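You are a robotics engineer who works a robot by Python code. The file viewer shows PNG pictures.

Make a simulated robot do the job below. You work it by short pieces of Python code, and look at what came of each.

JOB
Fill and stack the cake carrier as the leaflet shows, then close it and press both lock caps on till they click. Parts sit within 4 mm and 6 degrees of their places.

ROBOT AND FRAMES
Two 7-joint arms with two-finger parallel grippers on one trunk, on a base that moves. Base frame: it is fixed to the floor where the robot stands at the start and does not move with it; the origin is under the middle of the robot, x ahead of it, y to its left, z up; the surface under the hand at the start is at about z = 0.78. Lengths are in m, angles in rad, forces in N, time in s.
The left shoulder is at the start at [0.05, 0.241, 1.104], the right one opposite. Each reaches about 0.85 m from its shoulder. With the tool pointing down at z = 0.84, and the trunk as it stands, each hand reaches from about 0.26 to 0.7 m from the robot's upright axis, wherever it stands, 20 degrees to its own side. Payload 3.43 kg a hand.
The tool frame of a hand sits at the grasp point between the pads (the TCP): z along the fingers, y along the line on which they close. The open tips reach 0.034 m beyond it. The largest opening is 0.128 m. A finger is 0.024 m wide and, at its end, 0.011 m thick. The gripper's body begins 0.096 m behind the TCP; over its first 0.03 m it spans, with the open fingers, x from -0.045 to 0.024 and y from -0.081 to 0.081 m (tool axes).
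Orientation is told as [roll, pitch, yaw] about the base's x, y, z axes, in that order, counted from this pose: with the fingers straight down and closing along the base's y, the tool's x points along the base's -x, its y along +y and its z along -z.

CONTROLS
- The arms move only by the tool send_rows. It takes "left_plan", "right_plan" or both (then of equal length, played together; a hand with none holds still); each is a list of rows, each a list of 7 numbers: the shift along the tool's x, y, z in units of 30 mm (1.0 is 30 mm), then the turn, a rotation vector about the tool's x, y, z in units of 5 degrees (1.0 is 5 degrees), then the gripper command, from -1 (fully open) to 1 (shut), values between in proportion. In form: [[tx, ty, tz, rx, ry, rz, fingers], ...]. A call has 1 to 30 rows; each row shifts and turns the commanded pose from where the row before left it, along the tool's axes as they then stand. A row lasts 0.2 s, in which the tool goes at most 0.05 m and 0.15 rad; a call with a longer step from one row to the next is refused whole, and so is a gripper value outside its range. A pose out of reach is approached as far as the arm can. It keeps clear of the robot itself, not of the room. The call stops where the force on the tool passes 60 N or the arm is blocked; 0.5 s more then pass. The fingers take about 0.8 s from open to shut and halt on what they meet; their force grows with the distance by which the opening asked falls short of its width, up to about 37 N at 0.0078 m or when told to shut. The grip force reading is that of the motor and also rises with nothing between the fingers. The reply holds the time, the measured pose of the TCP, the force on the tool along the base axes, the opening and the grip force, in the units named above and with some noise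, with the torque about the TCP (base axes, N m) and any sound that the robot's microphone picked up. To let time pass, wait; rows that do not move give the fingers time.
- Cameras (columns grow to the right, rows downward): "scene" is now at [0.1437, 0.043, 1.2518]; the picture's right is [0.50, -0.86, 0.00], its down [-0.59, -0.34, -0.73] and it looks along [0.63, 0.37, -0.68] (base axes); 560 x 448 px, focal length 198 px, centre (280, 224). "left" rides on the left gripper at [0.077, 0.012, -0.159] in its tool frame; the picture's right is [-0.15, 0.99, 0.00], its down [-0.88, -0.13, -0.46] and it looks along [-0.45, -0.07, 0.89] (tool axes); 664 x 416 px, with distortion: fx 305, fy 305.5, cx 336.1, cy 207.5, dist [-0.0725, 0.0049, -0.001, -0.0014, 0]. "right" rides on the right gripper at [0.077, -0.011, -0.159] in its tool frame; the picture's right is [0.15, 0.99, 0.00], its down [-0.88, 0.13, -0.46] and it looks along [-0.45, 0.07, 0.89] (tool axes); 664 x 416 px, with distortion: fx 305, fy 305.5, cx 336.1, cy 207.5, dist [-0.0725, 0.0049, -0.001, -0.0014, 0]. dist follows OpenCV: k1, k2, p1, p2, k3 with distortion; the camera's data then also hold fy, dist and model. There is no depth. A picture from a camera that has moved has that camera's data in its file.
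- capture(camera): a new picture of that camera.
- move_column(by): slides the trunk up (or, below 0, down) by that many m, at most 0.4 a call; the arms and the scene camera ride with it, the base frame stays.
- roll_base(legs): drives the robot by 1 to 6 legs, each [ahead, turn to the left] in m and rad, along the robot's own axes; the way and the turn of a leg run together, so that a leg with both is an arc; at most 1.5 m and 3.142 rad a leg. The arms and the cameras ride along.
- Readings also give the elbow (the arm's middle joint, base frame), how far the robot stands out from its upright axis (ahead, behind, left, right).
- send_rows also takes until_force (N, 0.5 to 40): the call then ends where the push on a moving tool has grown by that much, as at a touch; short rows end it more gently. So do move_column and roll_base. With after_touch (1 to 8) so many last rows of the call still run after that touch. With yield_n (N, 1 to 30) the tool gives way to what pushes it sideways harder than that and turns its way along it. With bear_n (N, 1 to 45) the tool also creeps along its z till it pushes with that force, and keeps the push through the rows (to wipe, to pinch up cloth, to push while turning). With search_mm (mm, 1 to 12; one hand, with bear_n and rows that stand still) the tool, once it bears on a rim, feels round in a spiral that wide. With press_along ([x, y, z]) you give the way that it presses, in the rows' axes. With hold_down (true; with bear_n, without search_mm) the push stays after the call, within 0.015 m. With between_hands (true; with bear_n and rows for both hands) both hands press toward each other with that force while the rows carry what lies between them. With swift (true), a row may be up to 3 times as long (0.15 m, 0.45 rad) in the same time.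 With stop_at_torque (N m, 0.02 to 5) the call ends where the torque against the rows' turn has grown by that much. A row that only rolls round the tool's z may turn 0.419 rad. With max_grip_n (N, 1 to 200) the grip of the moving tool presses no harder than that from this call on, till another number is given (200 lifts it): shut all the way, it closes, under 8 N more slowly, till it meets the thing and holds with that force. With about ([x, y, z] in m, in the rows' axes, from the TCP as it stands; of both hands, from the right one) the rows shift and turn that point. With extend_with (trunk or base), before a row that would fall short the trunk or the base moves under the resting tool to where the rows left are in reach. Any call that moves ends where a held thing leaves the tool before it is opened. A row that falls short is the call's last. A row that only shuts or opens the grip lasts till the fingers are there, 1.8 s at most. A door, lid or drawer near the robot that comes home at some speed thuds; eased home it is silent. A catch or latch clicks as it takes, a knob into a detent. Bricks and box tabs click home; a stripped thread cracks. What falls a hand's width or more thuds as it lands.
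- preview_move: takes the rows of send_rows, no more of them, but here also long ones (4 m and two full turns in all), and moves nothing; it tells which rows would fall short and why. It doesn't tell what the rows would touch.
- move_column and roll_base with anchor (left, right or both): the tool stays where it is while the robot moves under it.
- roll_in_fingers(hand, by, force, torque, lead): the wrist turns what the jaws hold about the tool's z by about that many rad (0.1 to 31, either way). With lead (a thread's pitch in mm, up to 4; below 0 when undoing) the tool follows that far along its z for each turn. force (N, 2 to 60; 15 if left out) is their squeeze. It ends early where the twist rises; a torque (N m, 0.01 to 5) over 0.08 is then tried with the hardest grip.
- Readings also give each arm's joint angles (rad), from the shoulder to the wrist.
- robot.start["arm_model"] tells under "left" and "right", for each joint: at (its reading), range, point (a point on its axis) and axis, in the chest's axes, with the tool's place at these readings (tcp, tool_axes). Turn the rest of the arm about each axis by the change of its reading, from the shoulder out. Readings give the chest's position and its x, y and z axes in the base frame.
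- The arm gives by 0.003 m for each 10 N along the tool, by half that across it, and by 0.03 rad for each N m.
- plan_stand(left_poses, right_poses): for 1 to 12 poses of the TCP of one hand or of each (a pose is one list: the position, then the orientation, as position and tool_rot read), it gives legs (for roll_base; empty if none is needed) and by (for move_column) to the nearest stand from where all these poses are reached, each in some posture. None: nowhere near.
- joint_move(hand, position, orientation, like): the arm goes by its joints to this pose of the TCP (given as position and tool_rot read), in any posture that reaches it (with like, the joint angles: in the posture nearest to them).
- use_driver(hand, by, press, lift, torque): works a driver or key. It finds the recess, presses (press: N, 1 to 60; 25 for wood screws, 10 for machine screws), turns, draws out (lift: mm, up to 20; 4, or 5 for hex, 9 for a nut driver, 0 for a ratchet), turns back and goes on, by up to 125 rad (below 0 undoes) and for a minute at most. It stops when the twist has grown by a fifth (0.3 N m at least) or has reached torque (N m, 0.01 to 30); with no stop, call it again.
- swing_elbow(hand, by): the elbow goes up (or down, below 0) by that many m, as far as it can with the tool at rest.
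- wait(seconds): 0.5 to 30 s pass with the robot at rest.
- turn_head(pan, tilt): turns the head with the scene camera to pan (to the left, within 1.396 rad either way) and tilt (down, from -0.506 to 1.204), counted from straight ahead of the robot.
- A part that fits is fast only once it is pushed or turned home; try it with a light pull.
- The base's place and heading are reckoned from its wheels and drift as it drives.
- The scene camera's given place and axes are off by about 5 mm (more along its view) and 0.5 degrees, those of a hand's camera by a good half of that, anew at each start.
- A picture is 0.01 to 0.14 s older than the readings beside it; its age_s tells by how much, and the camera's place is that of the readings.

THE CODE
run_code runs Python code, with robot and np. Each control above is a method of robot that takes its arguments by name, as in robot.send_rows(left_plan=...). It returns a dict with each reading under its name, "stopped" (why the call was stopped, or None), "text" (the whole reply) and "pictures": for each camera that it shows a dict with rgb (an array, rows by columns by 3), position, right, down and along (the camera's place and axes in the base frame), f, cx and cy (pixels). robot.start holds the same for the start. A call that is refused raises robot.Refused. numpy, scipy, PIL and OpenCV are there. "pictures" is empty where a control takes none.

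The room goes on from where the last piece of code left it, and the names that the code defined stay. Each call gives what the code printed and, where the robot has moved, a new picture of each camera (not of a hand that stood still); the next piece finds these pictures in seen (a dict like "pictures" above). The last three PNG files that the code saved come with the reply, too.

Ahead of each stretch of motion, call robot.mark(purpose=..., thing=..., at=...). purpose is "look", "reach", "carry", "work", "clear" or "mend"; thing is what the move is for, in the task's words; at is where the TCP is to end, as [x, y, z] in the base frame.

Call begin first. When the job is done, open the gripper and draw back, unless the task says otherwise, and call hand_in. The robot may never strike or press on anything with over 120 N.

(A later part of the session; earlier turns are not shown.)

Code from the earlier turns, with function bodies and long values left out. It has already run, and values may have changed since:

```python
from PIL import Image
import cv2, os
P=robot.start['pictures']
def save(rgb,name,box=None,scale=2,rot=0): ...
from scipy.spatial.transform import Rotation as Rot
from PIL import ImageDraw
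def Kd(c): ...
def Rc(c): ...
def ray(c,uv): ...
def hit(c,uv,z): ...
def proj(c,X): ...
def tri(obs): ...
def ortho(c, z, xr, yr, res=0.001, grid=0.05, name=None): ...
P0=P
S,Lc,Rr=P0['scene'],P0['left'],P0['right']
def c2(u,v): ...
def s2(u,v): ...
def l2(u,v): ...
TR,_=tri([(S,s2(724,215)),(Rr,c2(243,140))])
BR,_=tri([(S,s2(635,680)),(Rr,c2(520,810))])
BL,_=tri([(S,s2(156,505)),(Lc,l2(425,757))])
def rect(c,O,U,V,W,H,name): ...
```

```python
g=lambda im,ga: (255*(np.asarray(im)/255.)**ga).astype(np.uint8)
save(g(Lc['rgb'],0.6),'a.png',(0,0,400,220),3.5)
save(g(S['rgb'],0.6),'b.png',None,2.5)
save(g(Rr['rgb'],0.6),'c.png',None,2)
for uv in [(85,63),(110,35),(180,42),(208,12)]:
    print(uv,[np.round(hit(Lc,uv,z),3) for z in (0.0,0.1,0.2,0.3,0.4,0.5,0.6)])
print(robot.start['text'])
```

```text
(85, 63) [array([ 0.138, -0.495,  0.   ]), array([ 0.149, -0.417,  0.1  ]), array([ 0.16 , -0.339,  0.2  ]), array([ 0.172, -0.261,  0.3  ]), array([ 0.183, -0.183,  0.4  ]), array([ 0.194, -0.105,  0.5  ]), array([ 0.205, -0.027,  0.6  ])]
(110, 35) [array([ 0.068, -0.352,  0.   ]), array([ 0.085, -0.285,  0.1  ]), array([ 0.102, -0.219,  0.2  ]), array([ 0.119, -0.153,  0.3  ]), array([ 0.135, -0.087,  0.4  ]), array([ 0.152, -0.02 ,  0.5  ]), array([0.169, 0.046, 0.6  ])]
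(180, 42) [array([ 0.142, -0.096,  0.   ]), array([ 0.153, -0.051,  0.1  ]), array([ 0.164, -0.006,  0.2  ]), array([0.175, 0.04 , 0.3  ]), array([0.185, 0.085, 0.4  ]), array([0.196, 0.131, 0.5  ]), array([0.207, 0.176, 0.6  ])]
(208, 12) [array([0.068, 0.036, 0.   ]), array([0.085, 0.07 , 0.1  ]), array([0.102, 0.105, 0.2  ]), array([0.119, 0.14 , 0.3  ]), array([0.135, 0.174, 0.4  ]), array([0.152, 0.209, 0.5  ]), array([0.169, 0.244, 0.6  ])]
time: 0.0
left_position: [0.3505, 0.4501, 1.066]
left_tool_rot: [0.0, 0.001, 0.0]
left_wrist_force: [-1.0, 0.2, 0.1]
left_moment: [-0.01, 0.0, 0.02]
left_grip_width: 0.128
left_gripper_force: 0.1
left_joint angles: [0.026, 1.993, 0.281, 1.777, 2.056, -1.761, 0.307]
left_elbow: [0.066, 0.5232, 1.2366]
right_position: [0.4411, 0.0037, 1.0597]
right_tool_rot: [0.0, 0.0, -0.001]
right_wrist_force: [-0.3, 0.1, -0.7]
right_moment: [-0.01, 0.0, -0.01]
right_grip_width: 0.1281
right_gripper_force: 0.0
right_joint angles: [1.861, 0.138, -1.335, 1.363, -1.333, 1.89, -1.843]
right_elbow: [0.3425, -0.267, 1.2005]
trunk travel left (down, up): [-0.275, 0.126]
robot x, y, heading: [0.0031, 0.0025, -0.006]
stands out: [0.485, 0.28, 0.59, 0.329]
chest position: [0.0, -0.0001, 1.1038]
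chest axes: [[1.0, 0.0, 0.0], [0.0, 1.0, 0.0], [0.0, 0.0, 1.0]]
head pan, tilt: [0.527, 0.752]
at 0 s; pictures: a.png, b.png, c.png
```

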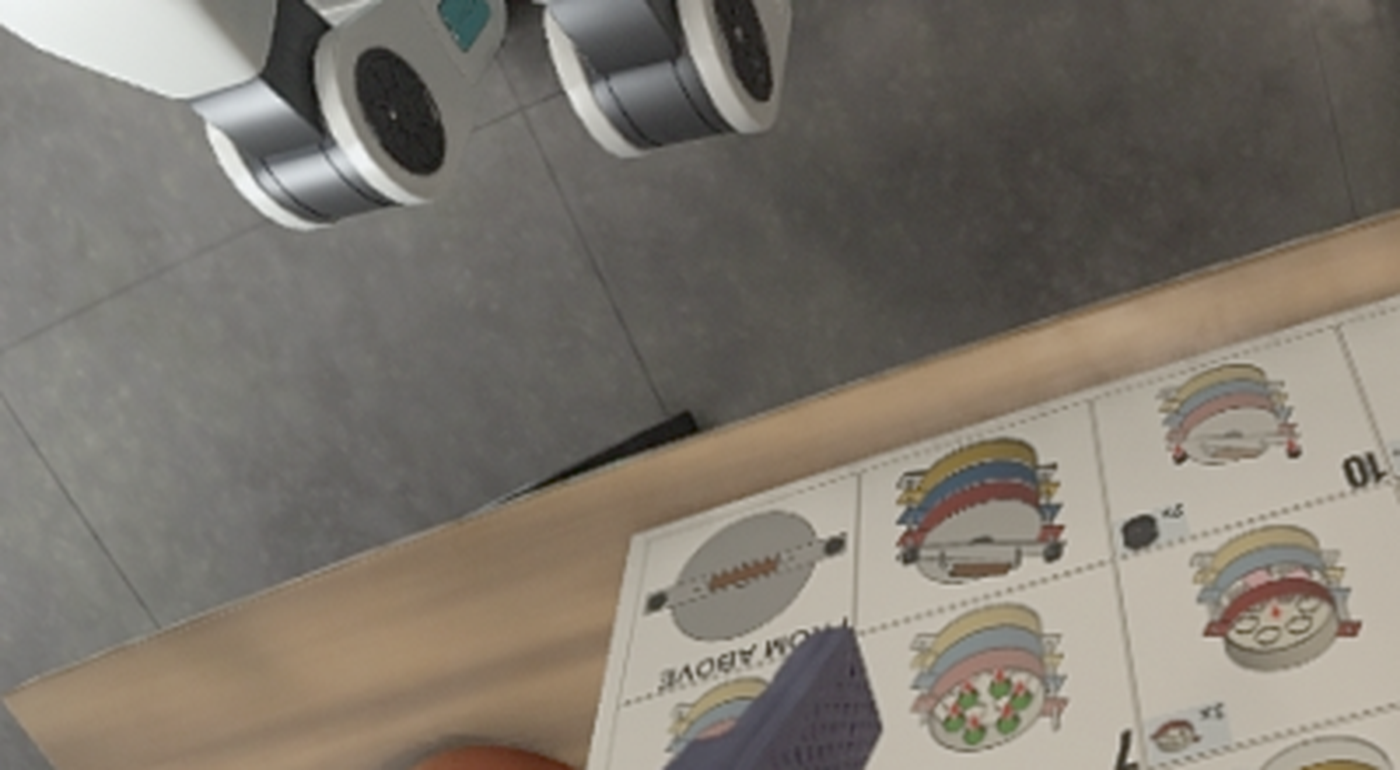

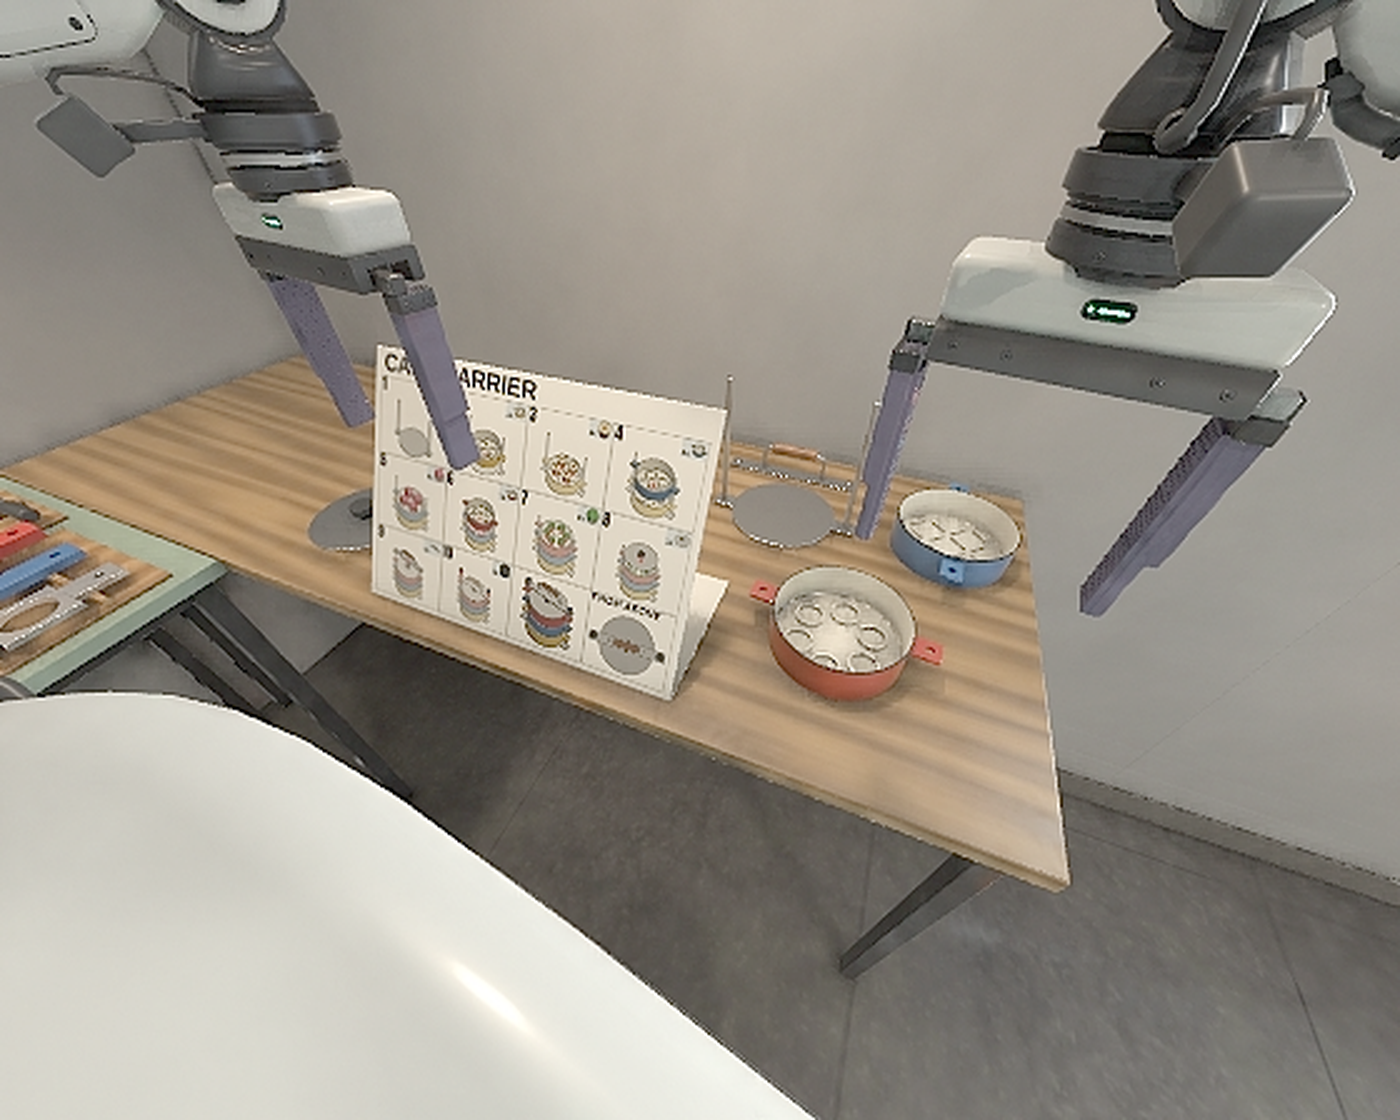

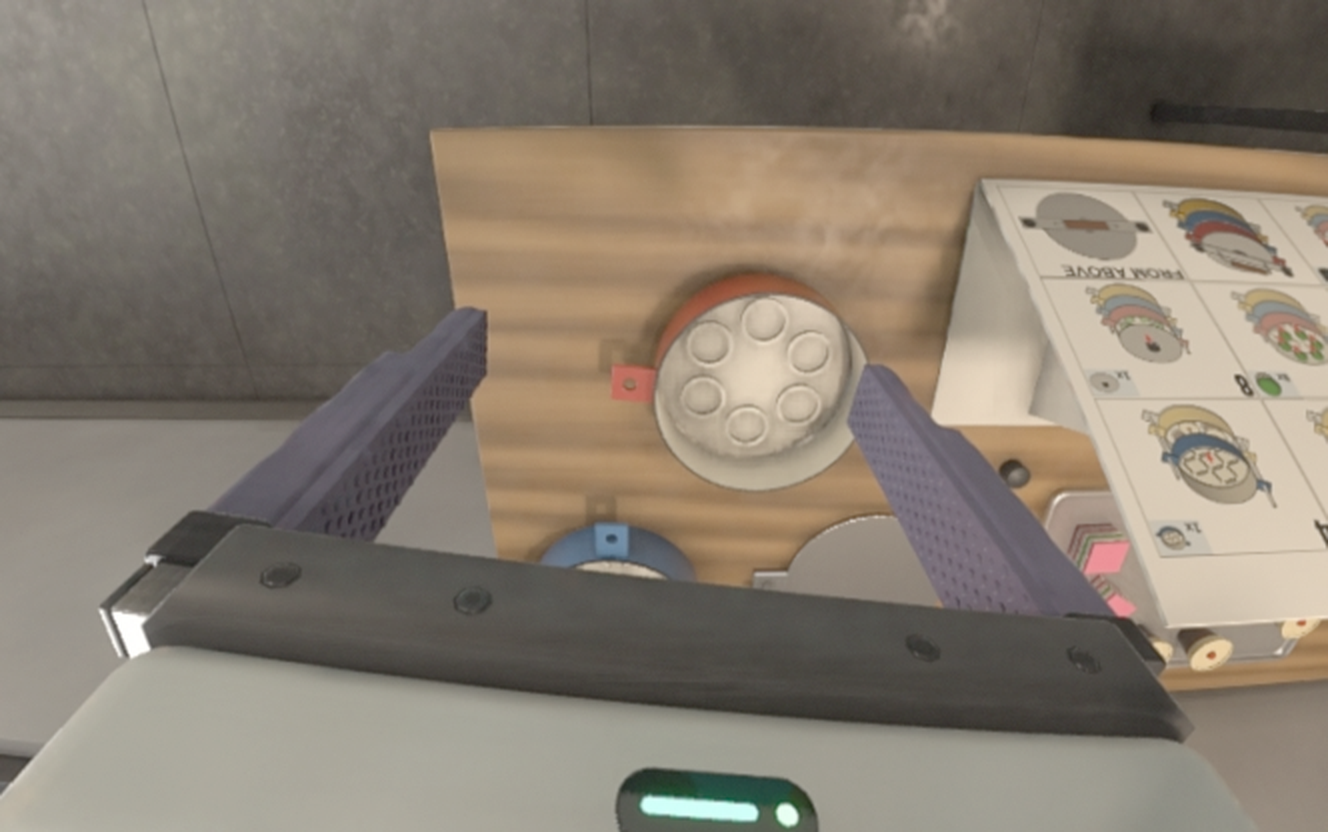

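```python
AM=robot.start['arm_model']
R0=np.diag([-1.,1,-1])
def rpy2R(rpy): return Rot.from_euler('xyz',rpy).as_matrix()@R0
def R2rpy(R): return Rot.from_matrix(R@R0.T).as_euler('xyz')
def fk(hand,q,full=False):
    m=AM[hand]; R=np.eye(3); t=np.zeros(3); pts=[];axs=[]
    for i in range(7):
        p=np.array(m['point'][i]);a=np.array(m['axis'][i]);a=a/np.linalg.norm(a)
        pts.append(R@p+t);axs.append(R@a)
        Ri=Rot.from_rotvec(a*(q[i]-m['at'][i])).as_matrix()
        t=t+R@(p-Ri@p); R=R@Ri
    tcp=R@np.array(m['tcp'])+t; Rt=R@np.array(m['tool_axes']).T
    return (tcp,Rt,np.array(pts),np.array(axs)) if full else (tcp,Rt)
for h in ('left','right'):
    q=np.array(AM[h]['at'])
    for e in (0.035,0.2,0.4,0.6,0.8,1.0):
        q[3]=e; _,_,pts,_=fk(h,q,True); print(h,e,np.linalg.norm(pts[5]-pts[1]).round(4),end='; ')
    print()
def box_edges(lo,hi):
    c=np.array([[x,y,z] for x in (lo[0],hi[0]) for y in (lo[1],hi[1]) for z in (lo[2],hi[2])])
    return [(c[i],c[j]) for i in range(8) for j in range(i+1,8) if bin(i^j).count('1')==1]
def overlay(c,segs,name,box=None,scale=3,ga=0.7,pts=None):
    im=Image.fromarray(g(c['rgb'],ga)); box=box or (0,0,im.width,im.height)
    im=im.crop(box); im=im.resize((int(im.width*scale),int(im.height*scale)),Image.LANCZOS); d=ImageDraw.Draw(im)
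    for s in segs:
        col=s[2] if len(s)>2 else (255,0,0)
        uv=proj(c,np.linspace(s[0],s[1],6))
        if (uv<-5000).any(): continue
        uv=(uv+0.5-np.array(box[:2]))*scale
        d.line([tuple(x) for x in uv],fill=col)
    if pts is not None:
        for x in (proj(c,pts)+0.5-np.array(box[:2]))*scale:
            d.ellipse([x[0]-1,x[1]-1,x[0]+1,x[1]+1],fill=(0,255,0))
    im.save(name)
segs=[]
st=robot.start
for h in ('left','right'):
    p=np.array(st[h+'_position']);R=rpy2R(st[h+'_tool_rot']); sg=1 if h=='left' else -1
    for lo,hi,col in [((-0.045,-0.081,-0.126),(0.024,0.081,-0.096),(255,0,0)),((0.06,-0.025+0.012*sg,-0.205),(0.115,0.025+0.012*sg,-0.145),(0,255,0)),((-0.012,0.064,-0.096),(0.012,0.075,0.034),(0,255,255)),((-0.012,-0.075,-0.096),(0.012,-0.064,0.034),(0,255,255))]:
        segs+=[(p+R@a,p+R@b,col) for a,b in box_edges(lo,hi)]
overlay(S,segs,'a.png',(0,0,230,210),5)
overlay(S,segs,'b.png',(330,0,560,260),4.5)
r=robot.preview_move(left_plan=[[-5,0,0,0,0,0,-1],[-20,0,0,0,0,0,-1]])
print(r)
print(robot.plan_stand(left_poses=[[0.72,0.25,0.83,0,0,0],[0.757,0.605,0.83,0,0,0],[0.6,0.83,0.83,0,0,0]]))
```

```text
left 0.035 0.6107; left 0.2 0.611; left 0.4 0.6059; left 0.6 0.5947; left 0.8 0.5775; left 1.0 0.5546; 
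right 0.035 0.6106; right 0.2 0.6109; right 0.4 0.6058; right 0.6 0.5946; right 0.8 0.5774; right 1.0 0.5545; 
{'stopped': None, 'text': 'left hand would fall short: row 2 (row 2: joint 1, 2 at its end (1 is at the shoulder); short by 0.522 m and 0.0 rad; no clear posture reaches the last pose from here; it does with the base 0.6 m ahead and 0.0 to the left; with extend_with the robot looks for a place from which the rows are in reach)', 'left hand would fall short': 'row 2 (row 2: joint 1, 2 at its end (1 is at the shoulder); short by 0.522 m and 0.0 rad; no clear posture reaches the last pose from here; it does with the base 0.6 m ahead and 0.0 to the left; with extend_with the robot looks for a place from which the rows are in reach)', 'pictures': {}}
{'stopped': None, 'text': 'legs: [[0.0, 0.983], [0.2704, 0.0], [0.0, -1.244]]\nby: 0.0', 'legs': [[0.0, 0.983], [0.2704, 0.0], [0.0, -1.244]], 'by': 0.0, 'pictures': {}}
at 0 s; pictures: scene, a.png, b.png
```

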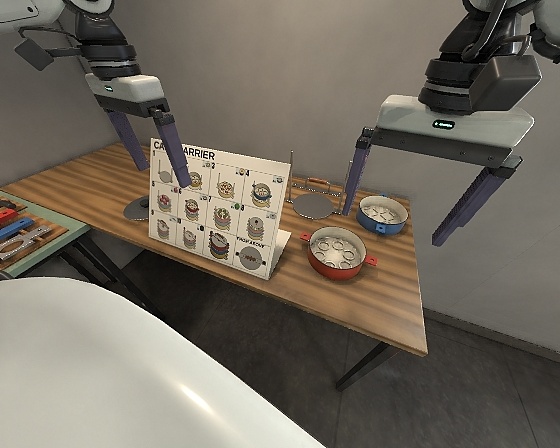

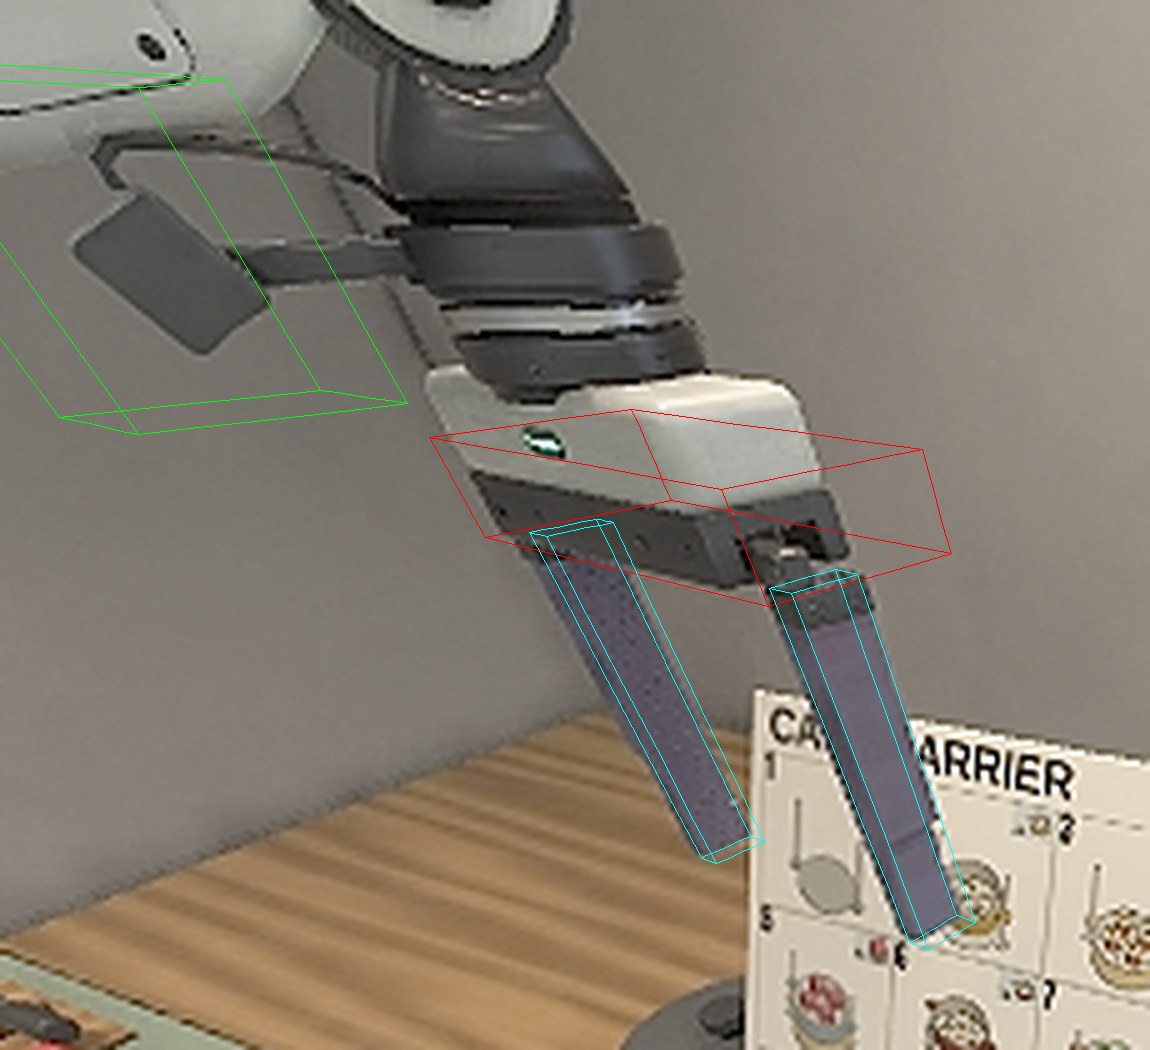

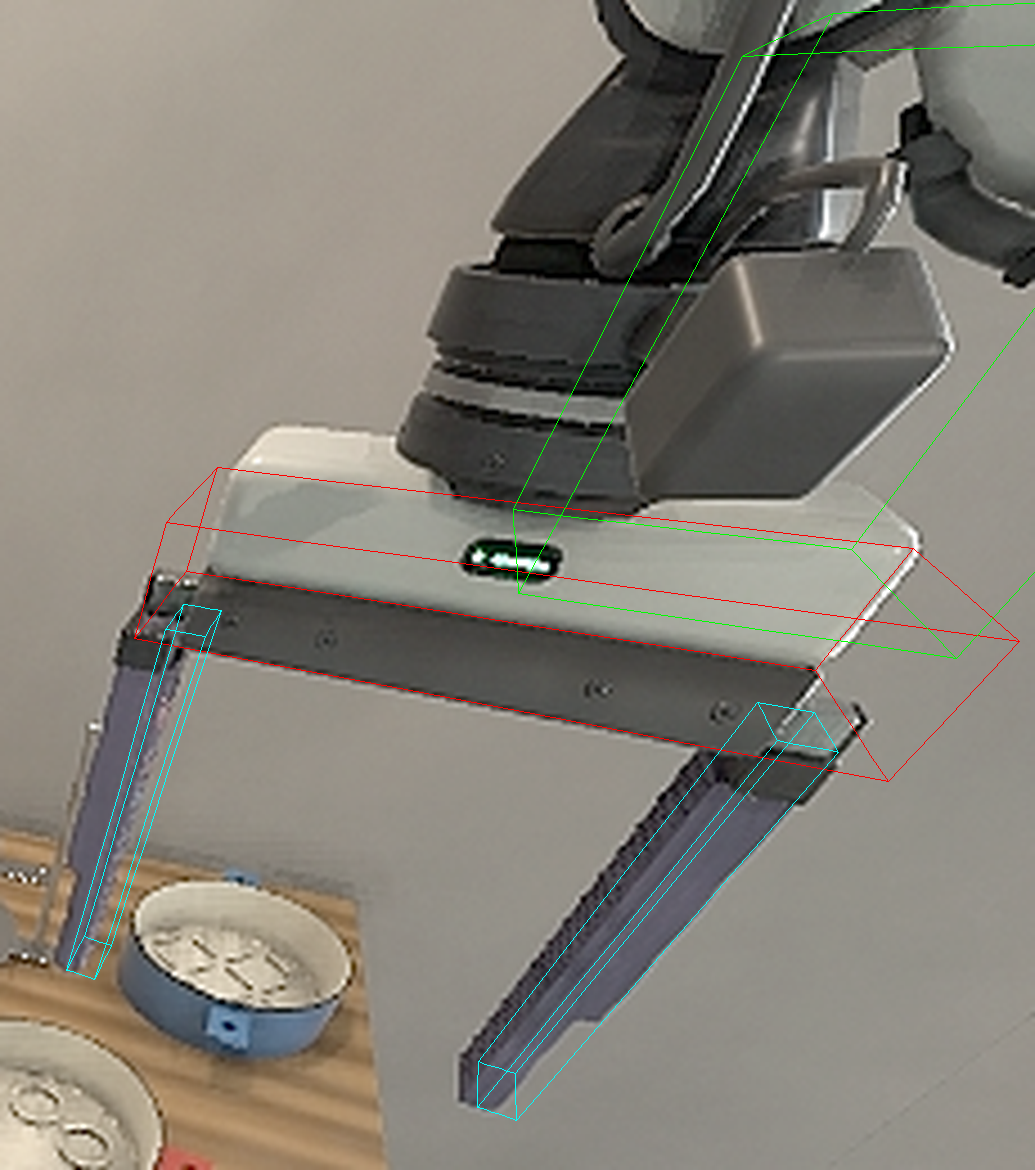

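```python
for uv in [(0,0),(50,0),(100,0),(150,0),(200,0),(0,30),(55,28)]:
    print(uv,[np.round(hit(Lc,uv,z),3) for z in (0.5,0.6,0.65,0.7,0.8)])
LOG=[]
def keep(r,tag=''):
    global st
    st={**st,**{k:v for k,v in r.items() if k!='pictures'}}
    LOG.append((tag,r)); return r
robot.mark(purpose='reach',thing='yellow tier',at=[0.35,0.45,1.186])
r=keep(robot.move_column(by=0.12),'raise')
print(r['text'])
```

```text
(0, 0) [array([ 0.028, -0.249,  0.5  ]), array([ 0.062, -0.151,  0.6  ]), array([ 0.079, -0.103,  0.65 ]), array([ 0.096, -0.054,  0.7  ]), array([0.13 , 0.044, 0.8  ])]
(50, 0) [array([ 0.058, -0.128,  0.5  ]), array([ 0.088, -0.047,  0.6  ]), array([ 0.103, -0.006,  0.65 ]), array([0.118, 0.034, 0.7  ]), array([0.147, 0.115, 0.8  ])]
(100, 0) [array([ 0.084, -0.014,  0.5  ]), array([0.11 , 0.051, 0.6  ]), array([0.123, 0.084, 0.65 ]), array([0.137, 0.117, 0.7  ]), array([0.163, 0.182, 0.8  ])]
(150, 0) [array([0.107, 0.094, 0.5  ]), array([0.13 , 0.145, 0.6  ]), array([0.142, 0.17 , 0.65 ]), array([0.153, 0.195, 0.7  ]), array([0.176, 0.246, 0.8  ])]
(200, 0) [array([0.128, 0.199, 0.5  ]), array([0.148, 0.235, 0.6  ]), array([0.158, 0.253, 0.65 ]), array([0.168, 0.271, 0.7  ]), array([0.188, 0.307, 0.8  ])]
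(0, 30) [array([ 0.083, -0.283,  0.5  ]), array([ 0.109, -0.18 ,  0.6  ]), array([ 0.122, -0.129,  0.65 ]), array([ 0.136, -0.078,  0.7  ]), array([0.162, 0.025, 0.8  ])]
(55, 28) [array([ 0.111, -0.143,  0.5  ]), array([ 0.134, -0.06 ,  0.6  ]), array([ 0.145, -0.018,  0.65 ]), array([0.156, 0.023, 0.7  ]), array([0.179, 0.107, 0.8  ])]
time: 2.0
left_position: [0.35, 0.45, 1.1844]
left_tool_rot: [0.0, 0.001, 0.0]
left_wrist_force: [0.2, 0.9, 0.1]
left_moment: [-0.04, 0.01, -0.01]
left_grip_width: 0.128
left_gripper_force: 0.1
left_joint angles: [0.026, 1.991, 0.281, 1.778, 2.054, -1.761, 0.309]
left_elbow: [0.0648, 0.5185, 1.353]
right_position: [0.4412, 0.0022, 1.1785]
right_tool_rot: [0.0, 0.0, -0.001]
right_wrist_force: [-0.4, -0.6, 0.7]
right_moment: [0.05, 0.01, 0.0]
right_grip_width: 0.1281
right_gripper_force: 0.0
right_joint angles: [1.857, 0.138, -1.332, 1.365, -1.337, 1.892, -1.841]
right_elbow: [0.346, -0.2645, 1.3159]
trunk travel left (down, up): [-0.395, 0.006]
robot x, y, heading: [0.0031, 0.0025, -0.006]
stands out: [0.485, 0.28, 0.59, 0.329]
chest position: [0.0001, -0.0011, 1.2236]
chest axes: [[1.0, 0.0, -0.0002], [0.0, 1.0, -0.0001], [0.0002, 0.0001, 1.0]]
head pan, tilt: [0.527, 0.752]
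at 2 s; pictures: scene, right, left
```

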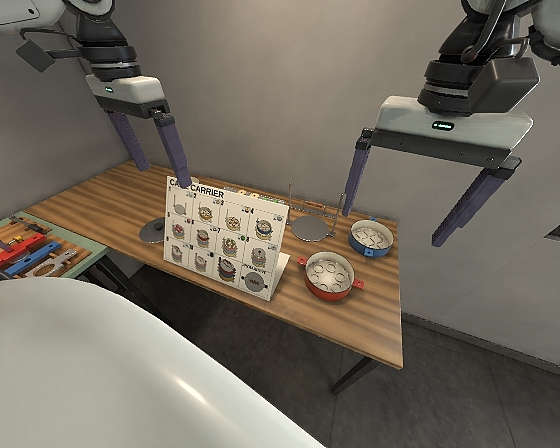

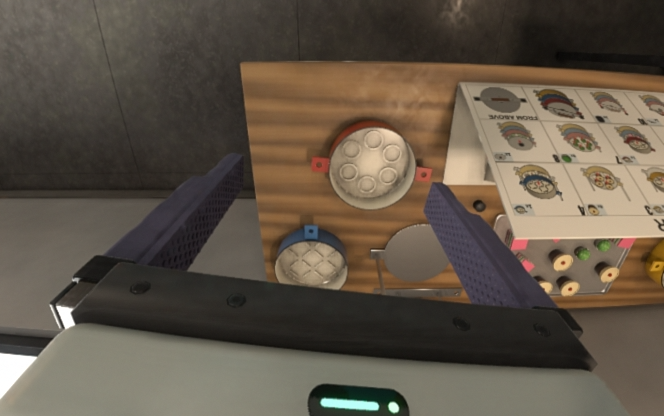

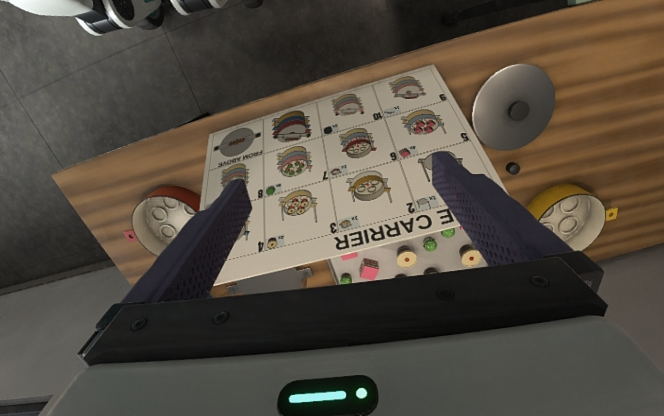

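```python
P1=dict(seen)
print(P1.keys())
save(g(P1['left']['rgb'],0.6),'a.png',(0,0,300,160),4.5)
ortho(P1['right'],0.78,(0.3,1.0),(-0.25,1.05),0.001,0.1,'b.png')
ortho(P1['left'],0.78,(0.1,0.9),(-0.2,1.2),0.001,0.1,'c.png')
```

```text
dict_keys(['scene', 'right', 'left'])
at 2 s; pictures: a.png, b.png, c.png
```

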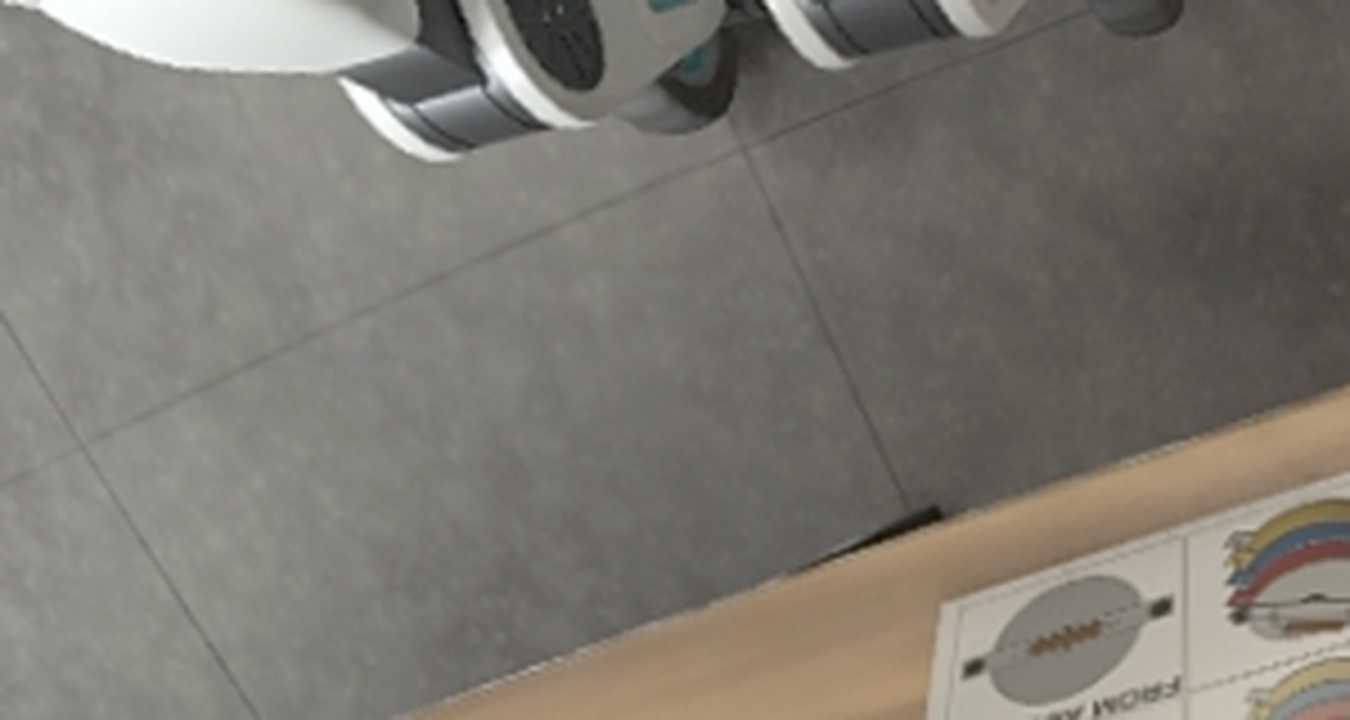

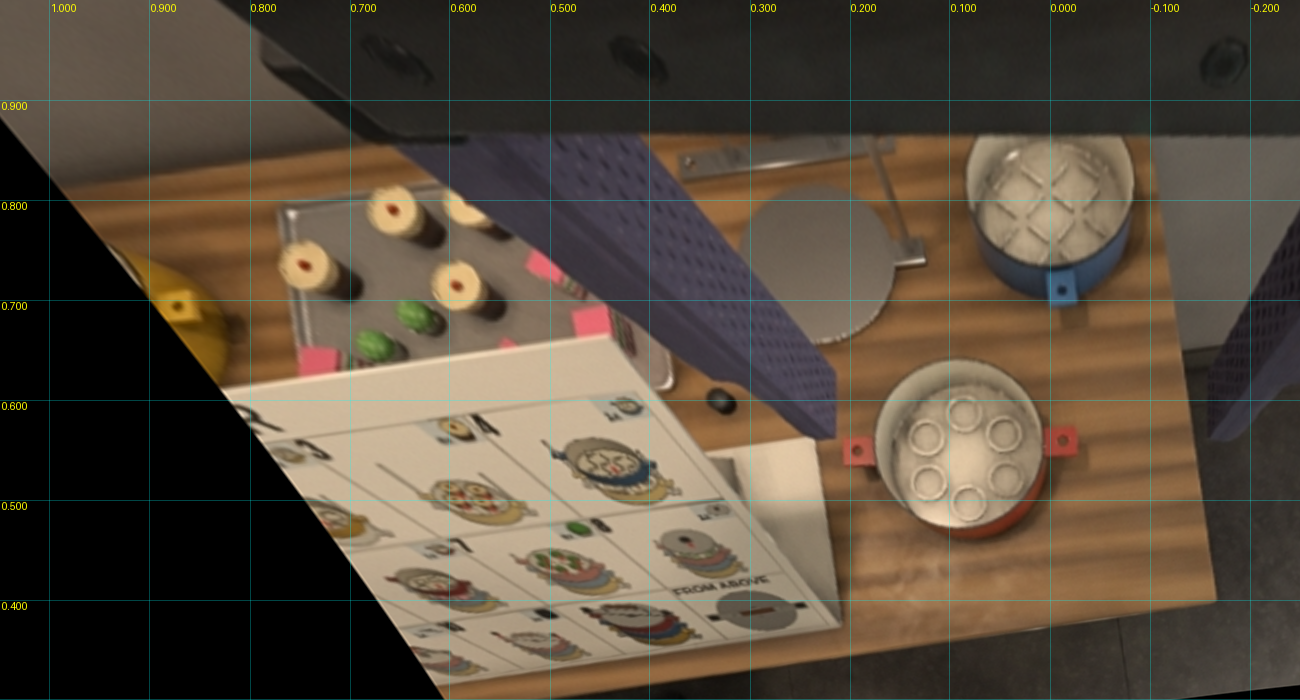

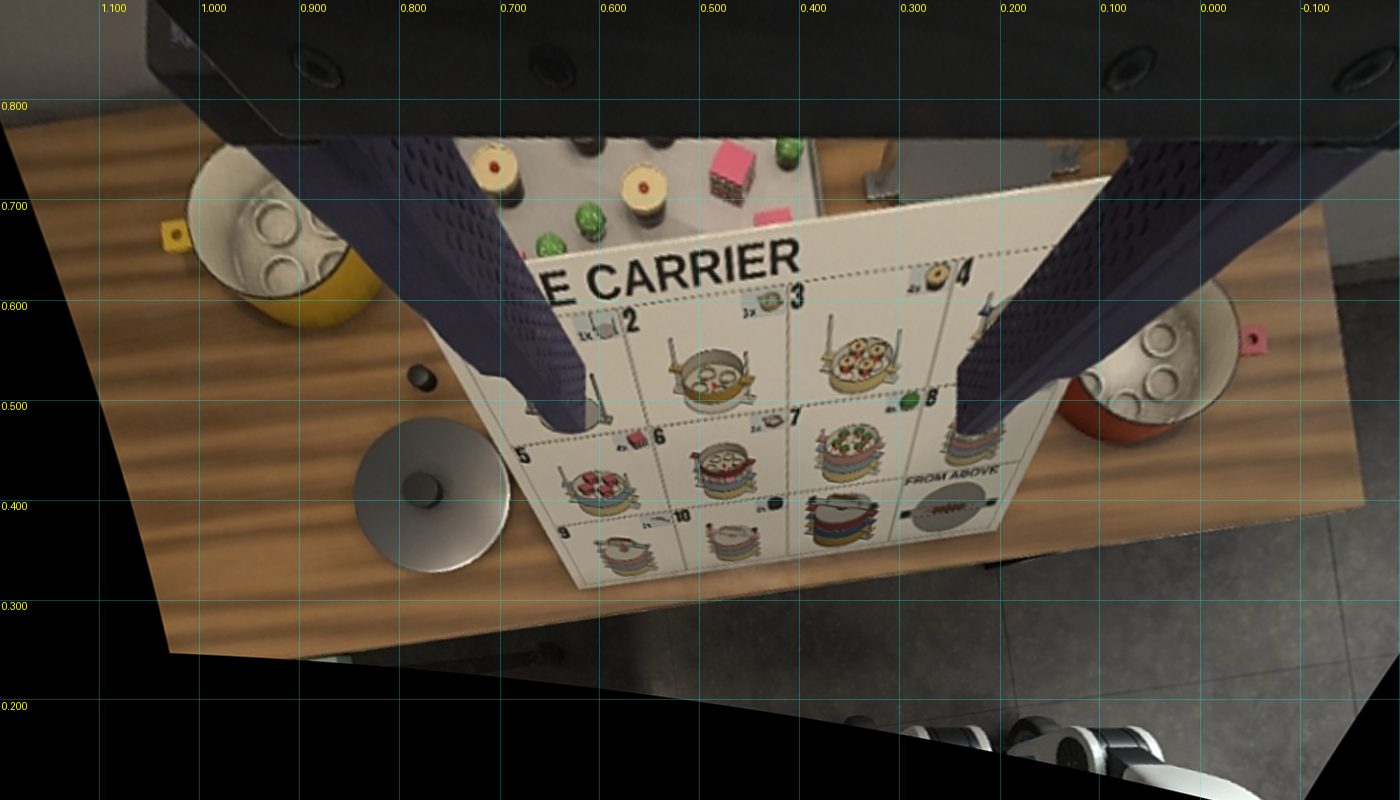

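```python
robot.mark(purpose='look',thing='free room for the drive',at=[0.35,0.45,1.184])
r=keep(robot.turn_head(pan=1.39,tilt=0.35),'headleft')
print(r['pictures'].keys())
```

```text
dict_keys([])
at 4 s; pictures: scene
```

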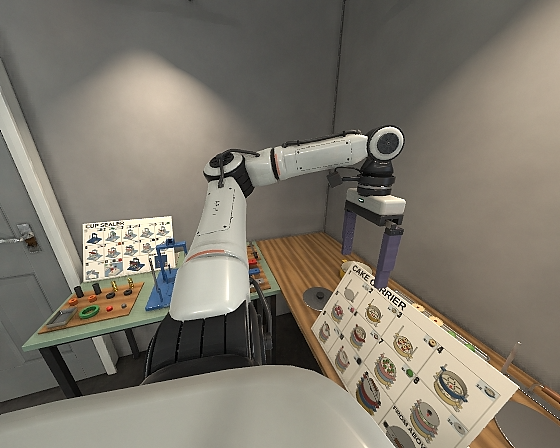

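```python
P2=dict(seen)
from scipy.optimize import least_squares, minimize
def simlegs(legs,p=(0.003,0.0025,-0.006)):
    x,y,h=p
    for d,a in legs:
        n=50
        for i in range(n):
            h+=a/n/2; x+=d/n*np.cos(h); y+=d/n*np.sin(h); h+=a/n/2
    return np.array([x,y,h])
goal=np.array([0.173,0.166,-0.14])
f=lambda p: simlegs([[0.0,p[0]],[p[1],0],[0.10,p[2]]])-goal
s=least_squares(f,[1,0.15,-1.1]); legs=[[0.0,round(s.x[0],3)],[round(s.x[1],4),0.0],[0.10,round(s.x[2],3)]]
print(legs,simlegs(legs))
robot.mark(purpose='reach',thing='yellow tier',at=[0.58,0.56,1.184])
r=keep(robot.roll_base(legs=legs),'drive'); print(r['text'])
r=keep(robot.turn_head(pan=0.2,tilt=0.8),'head')
```

```text
[[0.0, np.float64(0.987)], [np.float64(0.1501), 0.0], [0.1, np.float64(-1.121)]] [ 0.17306935  0.16595961 -0.14      ]
time: 10.6
left_position: [0.5745, 0.5676, 1.1855]
left_tool_rot: [0.0, 0.001, -0.127]
left_wrist_force: [-0.5, 0.0, 0.0]
left_moment: [0.0, 0.0, 0.02]
left_grip_width: 0.128
left_gripper_force: 0.0
left_joint angles: [0.024, 1.993, 0.281, 1.775, 2.056, -1.761, 0.305]
left_elbow: [0.3037, 0.6736, 1.3529]
right_position: [0.6083, 0.1127, 1.1795]
right_tool_rot: [0.0, 0.001, -0.128]
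right_wrist_force: [0.5, 0.5, -0.2]
right_moment: [-0.01, -0.02, 0.01]
right_grip_width: 0.1281
right_gripper_force: 0.1
right_joint angles: [1.859, 0.136, -1.332, 1.36, -1.337, 1.894, -1.843]
right_elbow: [0.4813, -0.1396, 1.3184]
trunk travel left (down, up): [-0.395, 0.006]
robot x, y, heading: [0.1704, 0.166, -0.127]
stands out: [0.486, 0.28, 0.589, 0.329]
chest position: [0.1716, 0.1648, 1.2242]
chest axes: [[0.9918, -0.1275, -0.0003], [0.1275, 0.9918, 0.0], [0.0003, 0.0, 1.0]]
head pan, tilt: [1.388, 0.351]
at 12 s; pictures: scene, right, left
```

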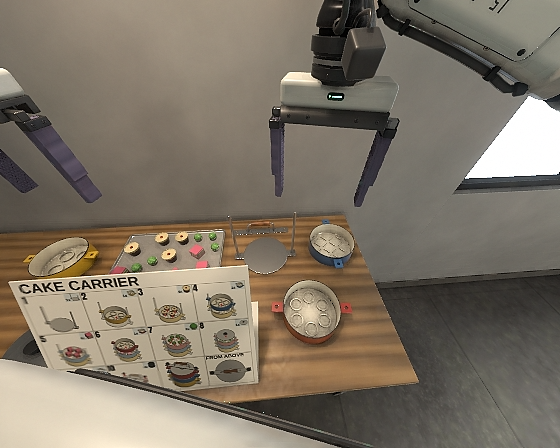

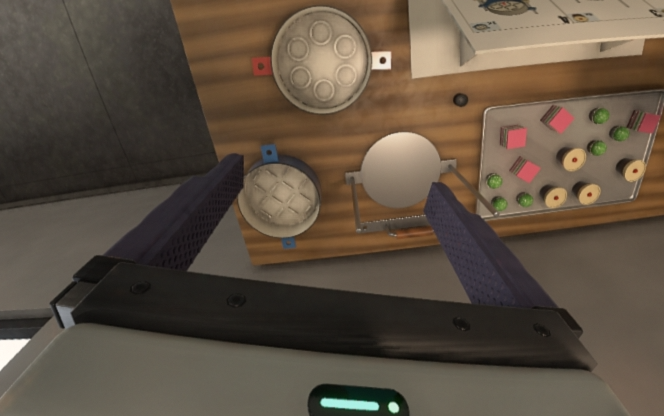

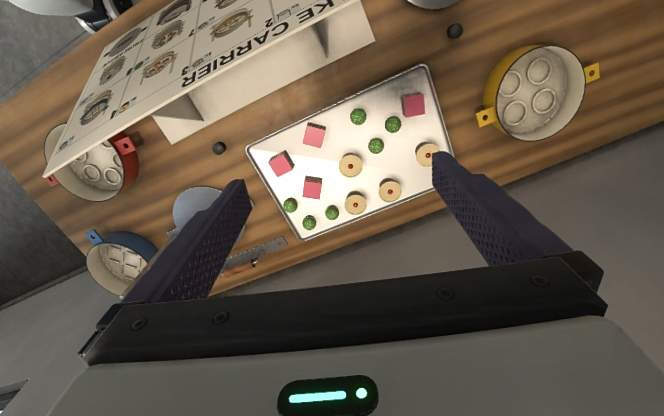

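```python
def cap(cam,n=6):
    cs=[];rs=[]
    for i in range(n):
        r=robot.capture(camera=cam); cs.append(r['pictures'][cam]); rs.append(r)
    c=dict(cs[0]); c['rgb']=np.mean([x['rgb'].astype(float) for x in cs],0)
    for k in ('position','right','down','along'): c[k]=np.mean([x[k] for x in cs],0)
    c['cam']=cam; c['sd']=np.std([x['position'] for x in cs],0)
    return c,rs
c,rs=cap('left'); print(rs[0].keys(), c['sd']); print(rs[0]['text'])
V={}
V['L3']=c; V['R3']=cap('right')[0]; V['S3']=cap('scene')[0]
for k in V: print(k,V[k]['position'],V[k]['sd'])
ortho(V['L3'],0.78,(0.42,1.0),(-0.1,1.1),0.0008,0.1,'a.png')
ortho(V['R3'],0.78,(0.42,1.0),(-0.15,0.85),0.0007,0.1,'b.png')
save(V['S3']['rgb'],'c.png',(0,190,400,360),4)
```

```text
dict_keys(['stopped', 'text', 'taken', 'pictures']) [1.11022302e-16 0.00000000e+00 0.00000000e+00]
taken
L3 [0.502  0.5873 1.345 ] [1.11022302e-16 0.00000000e+00 0.00000000e+00]
R3 [0.5297 0.1102 1.3392] [0. 0. 0.]
S3 [0.323  0.1623 1.3679] [0. 0. 0.]
at 12 s; pictures: a.png, b.png, c.png
```

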